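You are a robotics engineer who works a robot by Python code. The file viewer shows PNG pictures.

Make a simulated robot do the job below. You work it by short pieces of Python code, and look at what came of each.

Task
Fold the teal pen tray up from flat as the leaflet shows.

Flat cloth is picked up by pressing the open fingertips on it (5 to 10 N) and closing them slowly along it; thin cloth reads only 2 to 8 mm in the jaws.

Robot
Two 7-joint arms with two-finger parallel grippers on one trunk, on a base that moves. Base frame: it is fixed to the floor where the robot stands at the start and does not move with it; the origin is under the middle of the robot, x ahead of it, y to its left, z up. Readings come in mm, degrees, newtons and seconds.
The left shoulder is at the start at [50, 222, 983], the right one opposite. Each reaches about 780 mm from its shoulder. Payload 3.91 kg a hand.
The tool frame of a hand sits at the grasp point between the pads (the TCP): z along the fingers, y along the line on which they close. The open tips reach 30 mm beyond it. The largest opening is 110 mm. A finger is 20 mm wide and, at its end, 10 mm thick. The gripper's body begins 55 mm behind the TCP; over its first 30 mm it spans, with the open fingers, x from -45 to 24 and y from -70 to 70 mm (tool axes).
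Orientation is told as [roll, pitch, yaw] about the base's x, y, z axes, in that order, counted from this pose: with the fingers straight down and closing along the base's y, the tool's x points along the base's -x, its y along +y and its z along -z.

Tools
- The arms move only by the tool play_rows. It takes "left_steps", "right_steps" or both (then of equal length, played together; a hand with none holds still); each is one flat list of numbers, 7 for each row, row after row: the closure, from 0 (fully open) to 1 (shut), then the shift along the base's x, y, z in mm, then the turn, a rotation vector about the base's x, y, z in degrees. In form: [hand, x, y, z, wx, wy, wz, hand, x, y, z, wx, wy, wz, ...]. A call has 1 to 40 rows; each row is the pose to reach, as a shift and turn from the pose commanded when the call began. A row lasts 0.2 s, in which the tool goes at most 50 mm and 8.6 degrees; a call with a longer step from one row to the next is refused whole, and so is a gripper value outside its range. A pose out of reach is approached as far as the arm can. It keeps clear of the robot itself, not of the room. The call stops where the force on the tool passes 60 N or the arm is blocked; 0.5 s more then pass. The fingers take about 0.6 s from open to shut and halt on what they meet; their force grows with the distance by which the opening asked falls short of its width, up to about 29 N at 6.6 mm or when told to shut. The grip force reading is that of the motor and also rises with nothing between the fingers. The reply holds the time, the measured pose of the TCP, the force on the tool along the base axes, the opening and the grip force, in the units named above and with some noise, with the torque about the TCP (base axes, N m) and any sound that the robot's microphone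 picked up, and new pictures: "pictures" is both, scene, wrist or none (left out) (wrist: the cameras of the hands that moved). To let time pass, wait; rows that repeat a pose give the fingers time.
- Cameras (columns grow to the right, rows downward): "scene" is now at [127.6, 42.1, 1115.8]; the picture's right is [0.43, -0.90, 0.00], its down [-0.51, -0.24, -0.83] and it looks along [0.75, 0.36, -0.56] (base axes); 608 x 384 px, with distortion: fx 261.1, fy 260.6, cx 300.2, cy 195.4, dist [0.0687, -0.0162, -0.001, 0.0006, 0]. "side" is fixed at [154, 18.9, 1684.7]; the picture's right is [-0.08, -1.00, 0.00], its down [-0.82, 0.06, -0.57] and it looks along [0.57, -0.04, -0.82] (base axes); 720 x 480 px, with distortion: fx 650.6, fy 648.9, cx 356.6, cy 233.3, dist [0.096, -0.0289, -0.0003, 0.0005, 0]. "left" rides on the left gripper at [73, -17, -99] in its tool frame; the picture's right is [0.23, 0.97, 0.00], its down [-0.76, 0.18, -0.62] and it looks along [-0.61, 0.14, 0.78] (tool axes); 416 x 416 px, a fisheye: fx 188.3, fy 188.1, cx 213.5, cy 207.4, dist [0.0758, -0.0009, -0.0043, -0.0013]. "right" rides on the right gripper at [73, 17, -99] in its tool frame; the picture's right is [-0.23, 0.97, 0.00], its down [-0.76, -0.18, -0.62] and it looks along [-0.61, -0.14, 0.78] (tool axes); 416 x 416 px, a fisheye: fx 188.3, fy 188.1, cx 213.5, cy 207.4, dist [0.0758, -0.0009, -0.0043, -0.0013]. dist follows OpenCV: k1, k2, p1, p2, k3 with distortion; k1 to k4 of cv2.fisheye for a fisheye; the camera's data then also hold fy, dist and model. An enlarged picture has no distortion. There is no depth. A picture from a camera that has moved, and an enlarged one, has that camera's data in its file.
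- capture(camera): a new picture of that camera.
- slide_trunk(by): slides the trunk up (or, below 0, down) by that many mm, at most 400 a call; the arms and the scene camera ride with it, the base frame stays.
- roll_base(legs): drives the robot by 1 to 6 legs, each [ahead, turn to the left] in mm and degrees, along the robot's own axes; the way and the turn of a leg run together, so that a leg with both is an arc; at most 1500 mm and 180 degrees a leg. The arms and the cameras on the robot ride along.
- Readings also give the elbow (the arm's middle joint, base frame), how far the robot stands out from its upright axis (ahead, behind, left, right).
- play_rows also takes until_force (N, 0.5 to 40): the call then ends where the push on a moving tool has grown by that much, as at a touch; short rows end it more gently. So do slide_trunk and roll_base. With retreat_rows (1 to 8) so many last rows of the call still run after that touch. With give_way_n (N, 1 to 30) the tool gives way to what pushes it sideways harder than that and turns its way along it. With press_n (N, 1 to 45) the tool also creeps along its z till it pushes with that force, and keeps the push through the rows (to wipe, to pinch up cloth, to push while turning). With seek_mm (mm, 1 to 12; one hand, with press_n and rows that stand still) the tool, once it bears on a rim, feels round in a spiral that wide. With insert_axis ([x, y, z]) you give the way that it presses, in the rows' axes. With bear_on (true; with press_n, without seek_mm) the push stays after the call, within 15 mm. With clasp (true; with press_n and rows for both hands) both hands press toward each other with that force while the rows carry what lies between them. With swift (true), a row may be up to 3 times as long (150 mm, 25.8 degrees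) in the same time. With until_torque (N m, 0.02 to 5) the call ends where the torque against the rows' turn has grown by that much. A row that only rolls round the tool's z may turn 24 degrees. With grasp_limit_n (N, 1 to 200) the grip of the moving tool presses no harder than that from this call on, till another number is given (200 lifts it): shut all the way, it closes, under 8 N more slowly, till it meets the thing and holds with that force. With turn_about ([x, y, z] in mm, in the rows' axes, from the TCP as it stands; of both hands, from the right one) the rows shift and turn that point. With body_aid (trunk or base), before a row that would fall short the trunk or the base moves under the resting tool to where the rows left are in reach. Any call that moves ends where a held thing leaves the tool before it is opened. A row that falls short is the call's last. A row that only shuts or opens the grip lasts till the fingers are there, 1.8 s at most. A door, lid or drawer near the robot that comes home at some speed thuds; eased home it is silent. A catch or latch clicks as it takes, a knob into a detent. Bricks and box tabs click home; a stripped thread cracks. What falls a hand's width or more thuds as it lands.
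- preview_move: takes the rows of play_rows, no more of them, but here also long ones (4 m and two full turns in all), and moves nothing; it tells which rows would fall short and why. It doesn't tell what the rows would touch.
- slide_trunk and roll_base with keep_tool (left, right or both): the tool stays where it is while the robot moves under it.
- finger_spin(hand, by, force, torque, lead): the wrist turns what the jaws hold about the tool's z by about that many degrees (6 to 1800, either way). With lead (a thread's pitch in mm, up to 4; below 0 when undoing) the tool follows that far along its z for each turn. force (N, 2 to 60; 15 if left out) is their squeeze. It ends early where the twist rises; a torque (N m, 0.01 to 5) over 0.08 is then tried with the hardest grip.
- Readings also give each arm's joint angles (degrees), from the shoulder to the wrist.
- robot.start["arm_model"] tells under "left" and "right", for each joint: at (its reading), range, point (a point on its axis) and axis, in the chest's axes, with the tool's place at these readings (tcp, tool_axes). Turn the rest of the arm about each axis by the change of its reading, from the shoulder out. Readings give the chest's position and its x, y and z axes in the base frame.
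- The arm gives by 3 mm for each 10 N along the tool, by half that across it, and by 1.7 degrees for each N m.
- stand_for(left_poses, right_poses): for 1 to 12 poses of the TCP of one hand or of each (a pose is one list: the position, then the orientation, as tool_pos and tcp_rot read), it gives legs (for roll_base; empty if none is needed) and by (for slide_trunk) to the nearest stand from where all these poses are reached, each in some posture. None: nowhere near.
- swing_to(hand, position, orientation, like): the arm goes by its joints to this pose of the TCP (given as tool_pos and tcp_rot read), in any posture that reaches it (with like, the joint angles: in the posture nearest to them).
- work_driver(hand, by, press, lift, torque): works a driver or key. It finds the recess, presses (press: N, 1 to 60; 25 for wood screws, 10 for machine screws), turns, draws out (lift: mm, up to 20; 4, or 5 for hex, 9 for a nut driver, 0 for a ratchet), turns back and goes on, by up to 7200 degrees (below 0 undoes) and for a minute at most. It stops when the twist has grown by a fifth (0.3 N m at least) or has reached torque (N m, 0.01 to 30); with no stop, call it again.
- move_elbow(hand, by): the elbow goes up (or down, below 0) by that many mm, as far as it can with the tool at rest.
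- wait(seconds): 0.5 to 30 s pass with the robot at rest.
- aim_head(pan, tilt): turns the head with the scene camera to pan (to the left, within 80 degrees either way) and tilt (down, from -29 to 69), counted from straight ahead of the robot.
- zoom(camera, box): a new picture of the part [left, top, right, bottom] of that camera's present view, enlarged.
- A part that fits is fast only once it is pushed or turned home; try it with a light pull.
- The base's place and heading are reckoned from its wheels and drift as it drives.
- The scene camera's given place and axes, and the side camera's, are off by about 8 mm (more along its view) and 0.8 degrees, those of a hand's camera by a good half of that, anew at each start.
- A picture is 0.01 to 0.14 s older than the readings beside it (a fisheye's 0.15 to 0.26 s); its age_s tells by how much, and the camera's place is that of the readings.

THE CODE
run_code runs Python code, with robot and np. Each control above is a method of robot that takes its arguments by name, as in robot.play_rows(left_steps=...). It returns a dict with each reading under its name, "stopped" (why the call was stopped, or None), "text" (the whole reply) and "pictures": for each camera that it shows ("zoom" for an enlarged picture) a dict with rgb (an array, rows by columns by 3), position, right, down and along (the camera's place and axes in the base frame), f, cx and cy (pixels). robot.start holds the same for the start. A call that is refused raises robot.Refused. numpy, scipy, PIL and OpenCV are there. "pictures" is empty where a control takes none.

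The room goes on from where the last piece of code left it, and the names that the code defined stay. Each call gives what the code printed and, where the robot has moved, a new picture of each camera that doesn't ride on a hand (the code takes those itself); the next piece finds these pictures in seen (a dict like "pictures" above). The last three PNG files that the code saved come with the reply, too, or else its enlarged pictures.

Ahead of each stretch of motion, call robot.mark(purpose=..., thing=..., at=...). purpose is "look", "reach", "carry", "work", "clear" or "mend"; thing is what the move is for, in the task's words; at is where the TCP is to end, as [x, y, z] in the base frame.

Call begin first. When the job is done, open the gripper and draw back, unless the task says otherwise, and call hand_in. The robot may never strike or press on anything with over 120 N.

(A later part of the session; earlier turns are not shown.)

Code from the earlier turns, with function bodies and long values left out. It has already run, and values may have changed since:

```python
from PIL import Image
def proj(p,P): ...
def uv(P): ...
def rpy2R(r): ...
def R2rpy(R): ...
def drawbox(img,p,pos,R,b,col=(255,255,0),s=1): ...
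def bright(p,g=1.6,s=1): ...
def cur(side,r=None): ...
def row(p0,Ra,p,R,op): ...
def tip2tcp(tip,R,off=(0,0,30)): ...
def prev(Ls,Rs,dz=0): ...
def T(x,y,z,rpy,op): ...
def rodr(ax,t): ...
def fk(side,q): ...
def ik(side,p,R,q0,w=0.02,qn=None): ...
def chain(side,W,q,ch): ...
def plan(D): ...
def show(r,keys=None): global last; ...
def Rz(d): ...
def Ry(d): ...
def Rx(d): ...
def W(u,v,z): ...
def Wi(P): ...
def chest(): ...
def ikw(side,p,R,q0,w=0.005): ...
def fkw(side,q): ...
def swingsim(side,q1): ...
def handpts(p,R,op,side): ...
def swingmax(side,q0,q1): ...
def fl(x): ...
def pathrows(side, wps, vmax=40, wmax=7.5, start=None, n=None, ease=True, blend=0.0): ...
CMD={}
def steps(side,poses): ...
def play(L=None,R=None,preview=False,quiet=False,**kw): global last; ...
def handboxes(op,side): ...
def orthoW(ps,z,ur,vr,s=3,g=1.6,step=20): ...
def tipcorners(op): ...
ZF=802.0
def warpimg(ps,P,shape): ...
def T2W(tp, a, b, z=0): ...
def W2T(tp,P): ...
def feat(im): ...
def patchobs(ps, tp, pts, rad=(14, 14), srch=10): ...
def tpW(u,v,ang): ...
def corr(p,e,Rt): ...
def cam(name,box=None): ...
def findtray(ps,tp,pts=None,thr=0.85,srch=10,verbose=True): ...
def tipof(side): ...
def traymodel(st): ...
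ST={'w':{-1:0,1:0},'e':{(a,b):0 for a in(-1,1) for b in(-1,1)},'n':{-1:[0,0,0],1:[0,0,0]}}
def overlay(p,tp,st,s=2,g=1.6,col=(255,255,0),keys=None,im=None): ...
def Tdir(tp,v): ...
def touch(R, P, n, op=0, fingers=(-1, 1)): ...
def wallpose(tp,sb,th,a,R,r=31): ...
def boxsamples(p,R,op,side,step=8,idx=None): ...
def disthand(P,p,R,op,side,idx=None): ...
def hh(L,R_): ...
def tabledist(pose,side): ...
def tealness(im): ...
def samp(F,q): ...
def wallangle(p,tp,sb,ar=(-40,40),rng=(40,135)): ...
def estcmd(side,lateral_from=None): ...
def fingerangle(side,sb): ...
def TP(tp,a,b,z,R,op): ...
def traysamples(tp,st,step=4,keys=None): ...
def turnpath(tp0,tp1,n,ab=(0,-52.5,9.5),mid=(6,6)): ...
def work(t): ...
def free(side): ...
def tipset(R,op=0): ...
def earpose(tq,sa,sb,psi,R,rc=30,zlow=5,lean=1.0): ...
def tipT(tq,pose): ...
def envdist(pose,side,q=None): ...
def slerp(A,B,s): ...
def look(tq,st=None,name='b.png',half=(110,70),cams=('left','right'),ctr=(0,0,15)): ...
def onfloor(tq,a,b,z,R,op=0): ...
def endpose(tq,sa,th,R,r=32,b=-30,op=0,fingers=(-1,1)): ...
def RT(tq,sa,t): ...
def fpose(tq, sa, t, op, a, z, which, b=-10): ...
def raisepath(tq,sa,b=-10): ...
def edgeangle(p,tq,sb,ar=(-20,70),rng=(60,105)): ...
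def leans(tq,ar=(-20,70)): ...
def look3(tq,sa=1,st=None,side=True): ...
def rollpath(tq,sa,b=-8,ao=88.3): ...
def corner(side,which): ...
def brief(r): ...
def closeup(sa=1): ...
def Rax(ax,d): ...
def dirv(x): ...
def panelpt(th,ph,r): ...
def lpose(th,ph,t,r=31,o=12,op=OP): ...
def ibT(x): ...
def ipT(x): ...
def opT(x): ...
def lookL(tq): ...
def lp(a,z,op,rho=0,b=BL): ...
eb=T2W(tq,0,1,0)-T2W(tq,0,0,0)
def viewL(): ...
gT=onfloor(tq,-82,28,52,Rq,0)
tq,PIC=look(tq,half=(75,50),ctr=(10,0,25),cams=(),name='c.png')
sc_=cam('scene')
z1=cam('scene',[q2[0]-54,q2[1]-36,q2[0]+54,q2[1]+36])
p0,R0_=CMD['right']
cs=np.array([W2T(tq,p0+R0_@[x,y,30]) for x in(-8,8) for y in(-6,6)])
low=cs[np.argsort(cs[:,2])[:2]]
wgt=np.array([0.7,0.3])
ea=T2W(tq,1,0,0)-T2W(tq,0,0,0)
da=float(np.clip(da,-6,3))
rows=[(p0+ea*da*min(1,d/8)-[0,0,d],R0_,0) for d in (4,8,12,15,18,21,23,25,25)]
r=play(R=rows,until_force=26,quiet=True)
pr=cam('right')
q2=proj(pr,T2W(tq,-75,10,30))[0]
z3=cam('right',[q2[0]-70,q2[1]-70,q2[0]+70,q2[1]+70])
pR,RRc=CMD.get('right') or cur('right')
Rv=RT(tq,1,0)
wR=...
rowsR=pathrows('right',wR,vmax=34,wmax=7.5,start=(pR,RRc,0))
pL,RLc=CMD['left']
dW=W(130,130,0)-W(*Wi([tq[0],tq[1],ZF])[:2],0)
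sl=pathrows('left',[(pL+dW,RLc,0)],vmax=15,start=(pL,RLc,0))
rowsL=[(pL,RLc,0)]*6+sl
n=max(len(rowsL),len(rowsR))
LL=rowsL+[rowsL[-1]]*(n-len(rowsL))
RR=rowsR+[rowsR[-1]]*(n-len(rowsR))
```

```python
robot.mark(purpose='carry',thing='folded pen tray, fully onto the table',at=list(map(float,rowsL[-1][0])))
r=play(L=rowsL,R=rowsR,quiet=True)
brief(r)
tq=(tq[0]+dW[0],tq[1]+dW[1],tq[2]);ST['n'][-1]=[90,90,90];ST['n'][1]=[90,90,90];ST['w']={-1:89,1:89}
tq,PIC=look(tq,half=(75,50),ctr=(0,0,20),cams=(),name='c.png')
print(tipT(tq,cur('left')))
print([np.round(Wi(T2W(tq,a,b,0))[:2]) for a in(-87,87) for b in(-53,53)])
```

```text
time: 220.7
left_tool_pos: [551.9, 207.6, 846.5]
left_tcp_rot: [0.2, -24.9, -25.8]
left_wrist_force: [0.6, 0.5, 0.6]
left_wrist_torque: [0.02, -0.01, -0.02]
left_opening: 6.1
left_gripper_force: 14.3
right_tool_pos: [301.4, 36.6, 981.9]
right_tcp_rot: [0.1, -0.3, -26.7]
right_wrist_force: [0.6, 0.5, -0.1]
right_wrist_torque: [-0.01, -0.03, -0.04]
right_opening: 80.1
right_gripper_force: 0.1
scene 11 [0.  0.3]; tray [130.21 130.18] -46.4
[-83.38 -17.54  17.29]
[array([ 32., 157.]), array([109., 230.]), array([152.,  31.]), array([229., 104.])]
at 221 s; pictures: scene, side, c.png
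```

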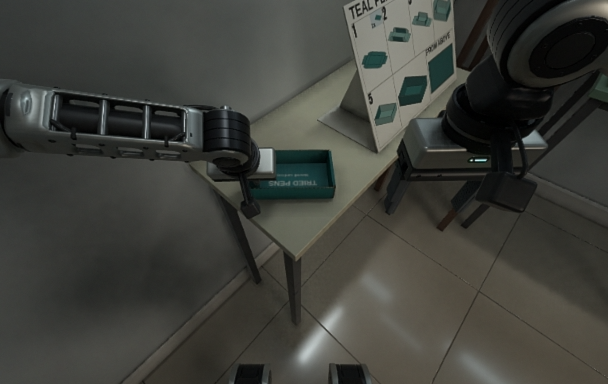

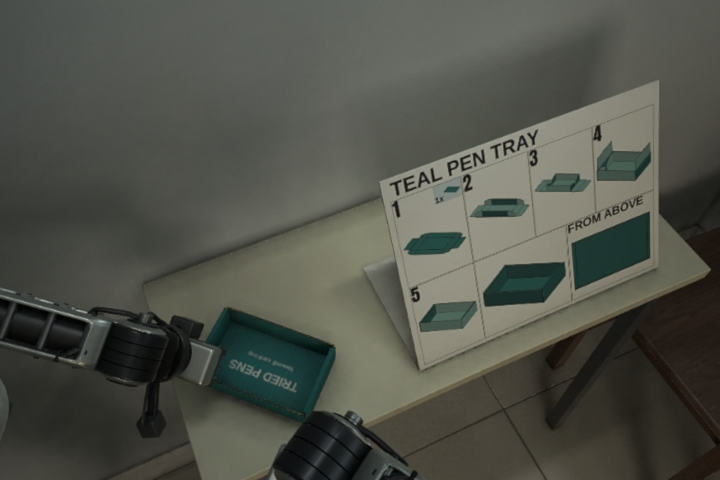

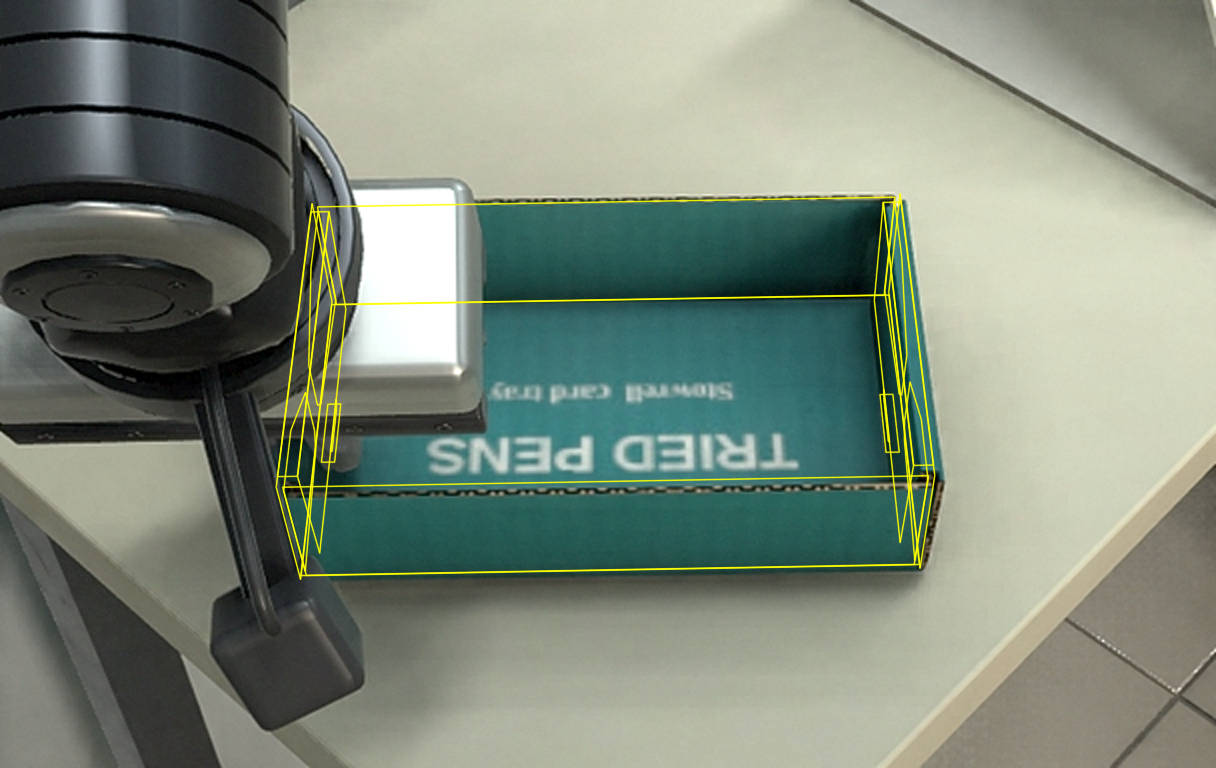

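```python
pL,RLc=CMD['left'];Rv=RT(tq,-1,0)
w0=(pL-[0,0,1],RLc,24)
wL=[(pL+[0,0,20]-eb*3,RLc,26),(pL+[0,0,55]-eb*12,slerp(RLc,Rv,0.15),34),TP(tq,-120,-110,125,slerp(RLc,Rv,0.7),70),TP(tq,-150,-175,150,Rv,80)]
rowsL=[w0]+pathrows('left',wL,vmax=30,wmax=7,start=w0)
TSAMP=traysamples(tq,ST)
print([round(disthand(TSAMP,*x,'left')) for x in rowsL],[envdist(x,'left')[0] for x in rowsL])
play(L=rowsL,preview=True)
robot.mark(purpose='clear',thing='folded pen tray',at=list(map(float,rowsL[-1][0])))
r=play(L=rowsL,quiet=True)
brief(r)
sc_=cam('scene');q2=proj(sc_,T2W(tq,0,0,20))[0];z1=cam('scene',[q2[0]-57,q2[1]-38,q2[0]+57,q2[1]+38]);Image.fromarray(bright(z1,2.2,2)).save('a.png')
sd=cam('side');q2=proj(sd,T2W(tq,0,0,20))[0];z=cam('side',[q2[0]-93,q2[1]-62,q2[0]+93,q2[1]+62]);Image.fromarray(bright(z,2.1,2)).save('b.png')
z=cam('side',[385,110,670,370]);Image.fromarray(bright(z,1.6,2)).save('c.png')
```

```text
[8, 9, 17, 34, 55, 75, 98, 120, 145, 157] [136, 137, 140, 143, 147, 150, 154, 160, 162, 163]
preview 10 every row is in reach
time: 223.4
left_tool_pos: [452.5, 331.0, 983.6]
left_tcp_rot: [-0.1, -0.2, -26.8]
left_wrist_force: [-1.3, 0.1, -0.6]
left_wrist_torque: [0.01, 0.03, 0.0]
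left_opening: 80.4
left_gripper_force: 0.0
right_tool_pos: [301.5, 36.6, 981.8]
right_tcp_rot: [0.1, -0.3, -26.7]
right_wrist_force: [0.2, 0.4, -0.5]
right_wrist_torque: [-0.01, 0.0, 0.01]
right_opening: 80.1
right_gripper_force: 0.2
at 223 s; pictures: scene, side, a.png, b.png, c.png
```

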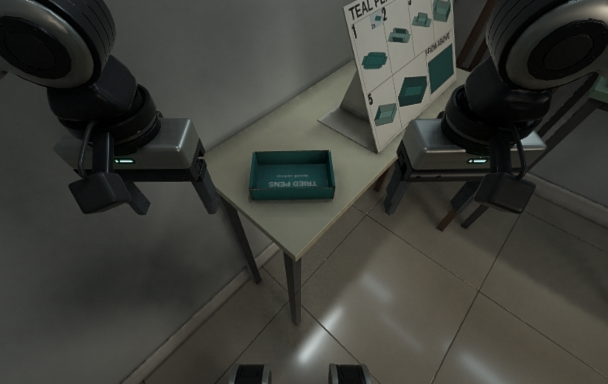

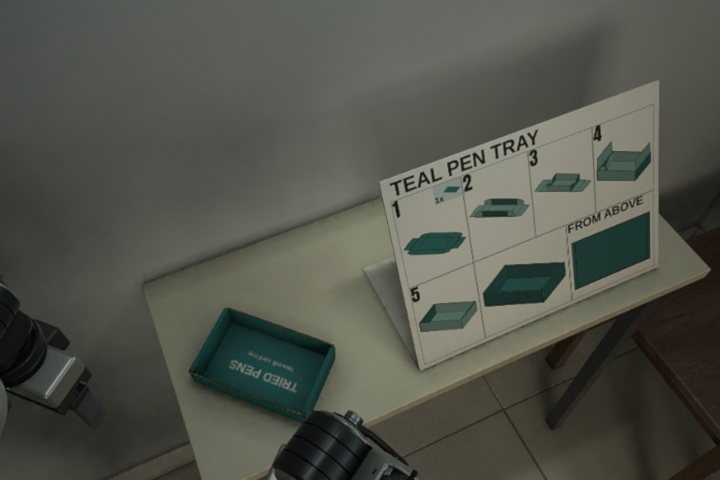

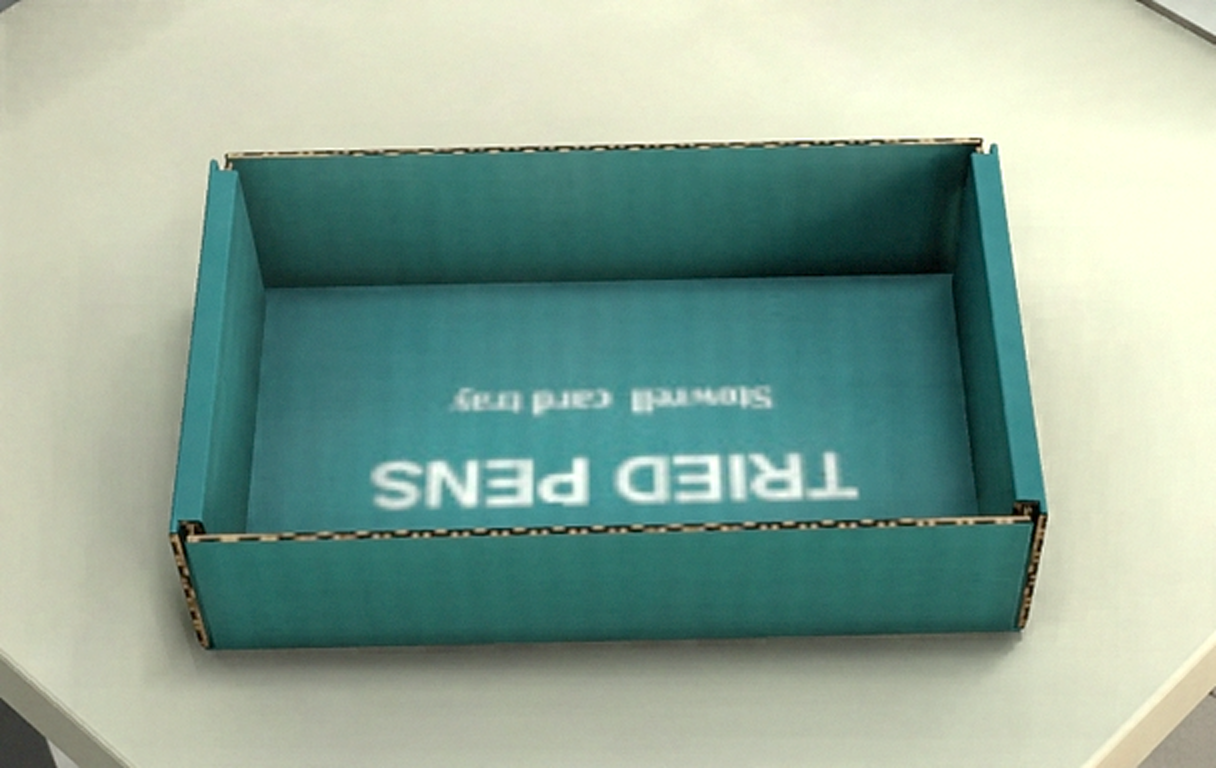

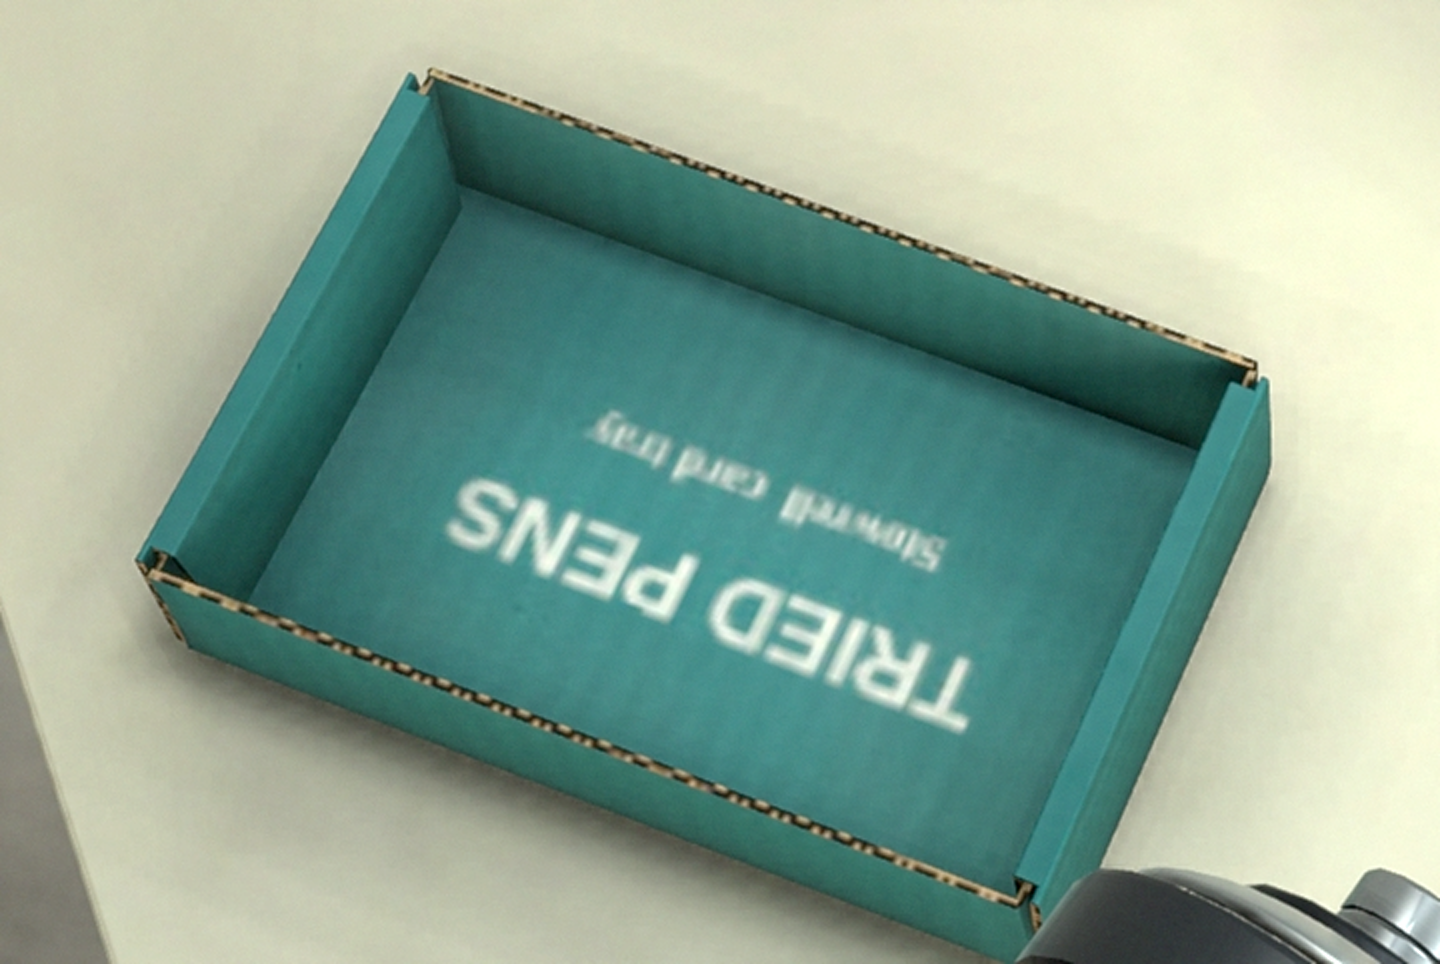

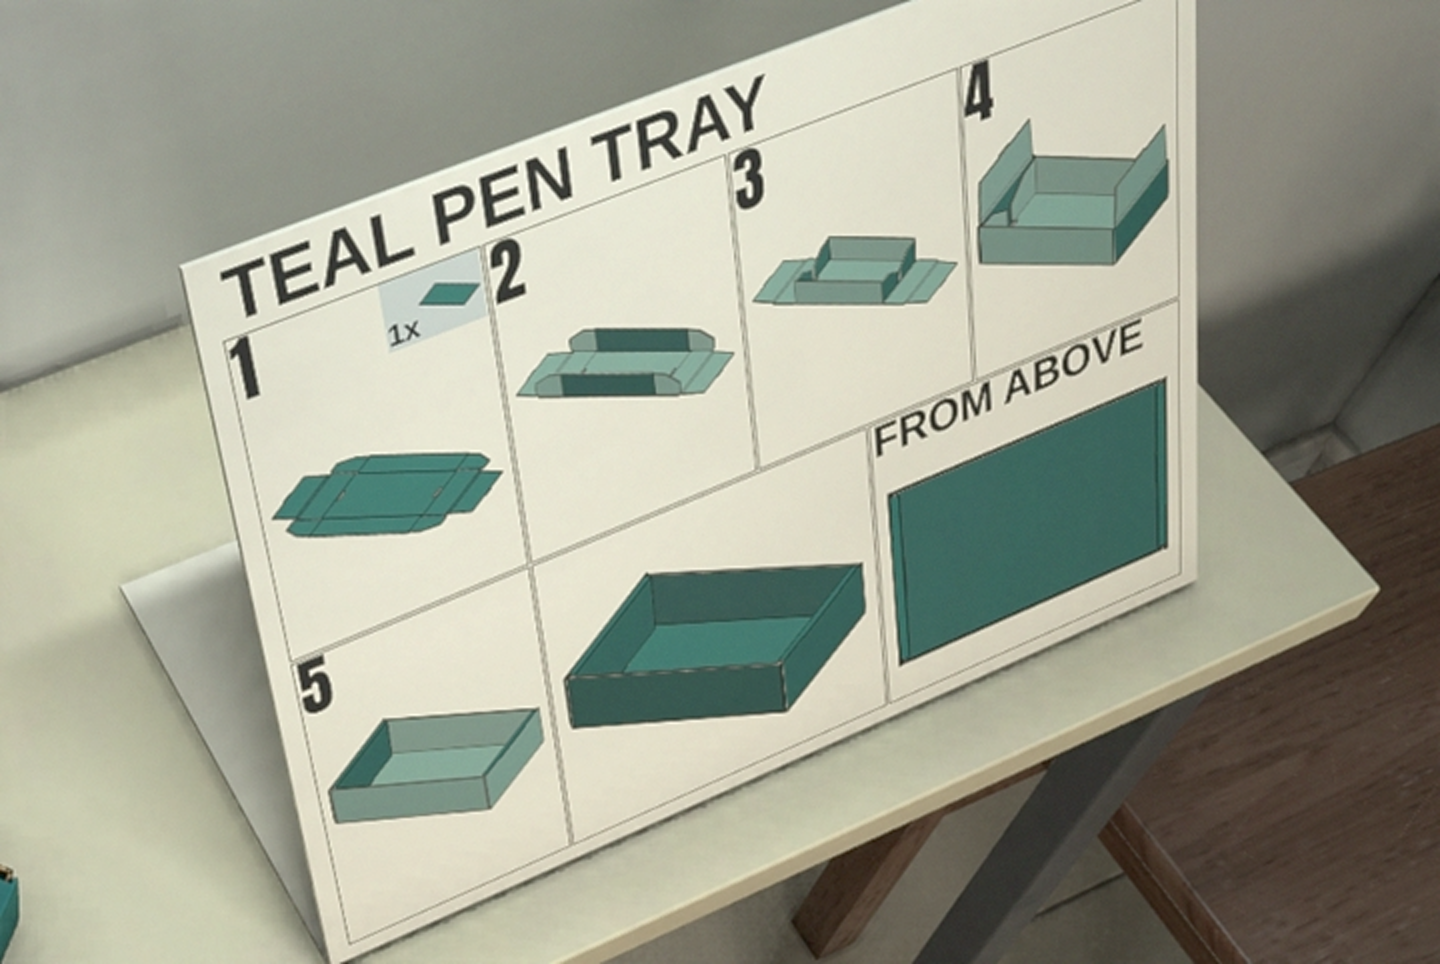

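```python
r=robot.wait(seconds=4);print([l for l in r['text'].split('\n') if 'heard' in l])
tq,PIC=look(tq,half=(57,38),ctr=(0,0,20),cams=(),name='a.png')
print(leans(tq,(-60,60)))
z9=cam('scene',[q for q in (lambda q2:[q2[0]-57,q2[1]-38,q2[0]+57,q2[1]+38])(proj(cam('scene'),T2W(tq,0,0,20))[0])]);Image.fromarray(bright(z9,2.2,2)).save('b.png')
```

```text
[]
scene 12 [-0. -1.]; tray [129.47 129.58] -46.0
(101.5, 90.0)
at 227 s; pictures: scene, side, a.png, b.png
```

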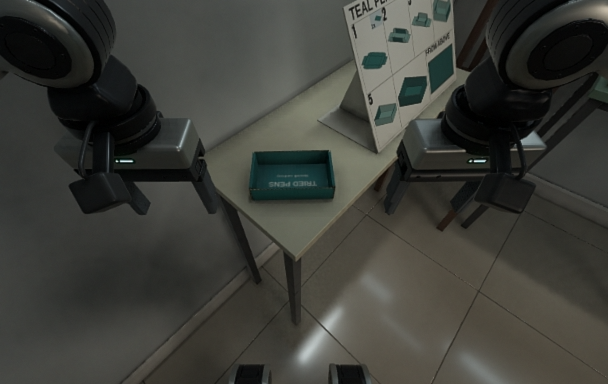

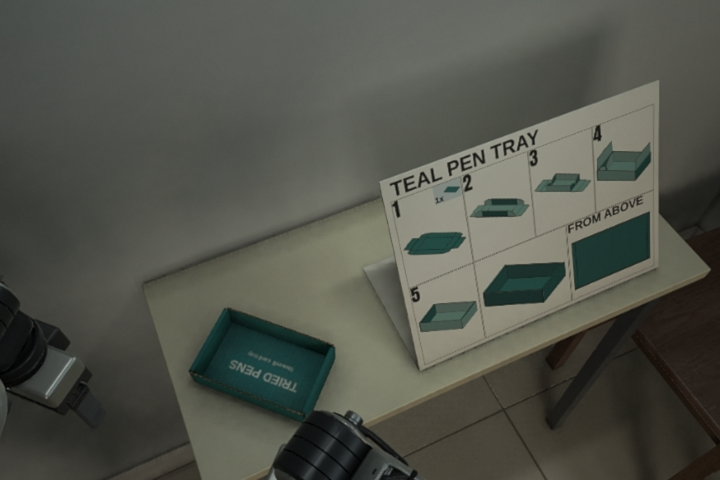

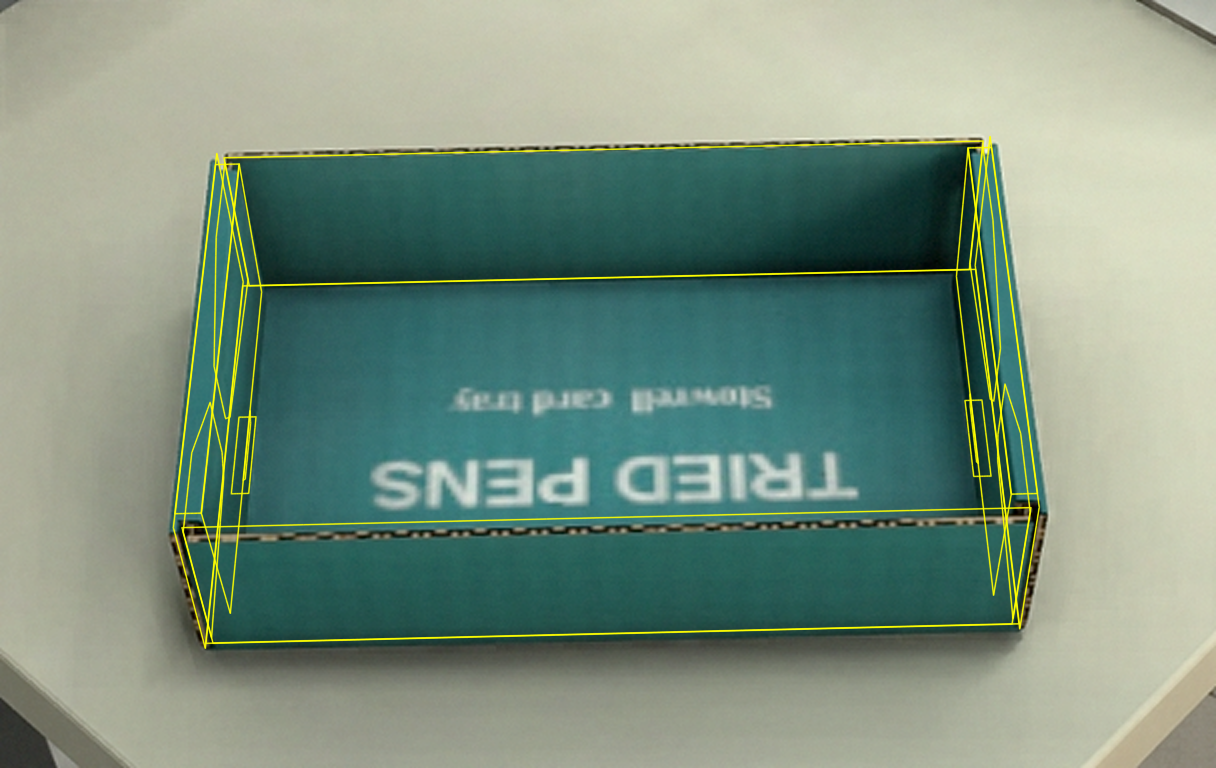

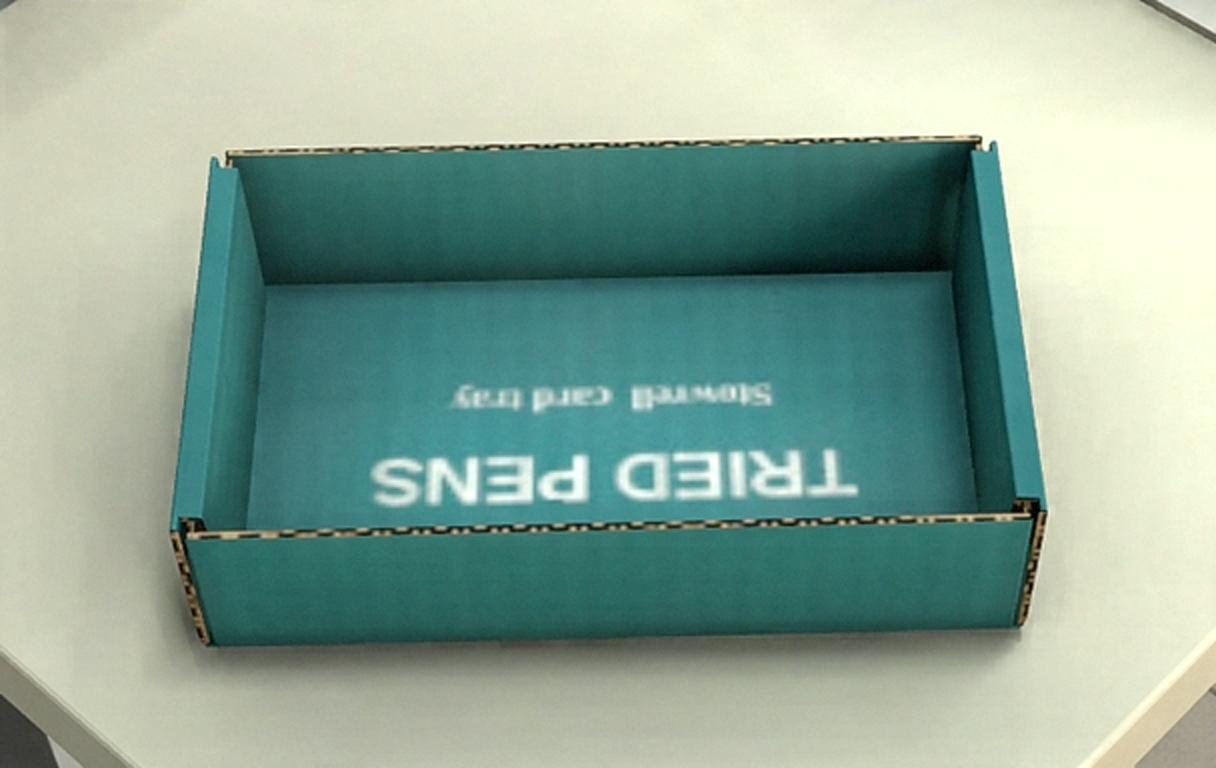

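Request:
hand_in()

```text
Handed in.
```

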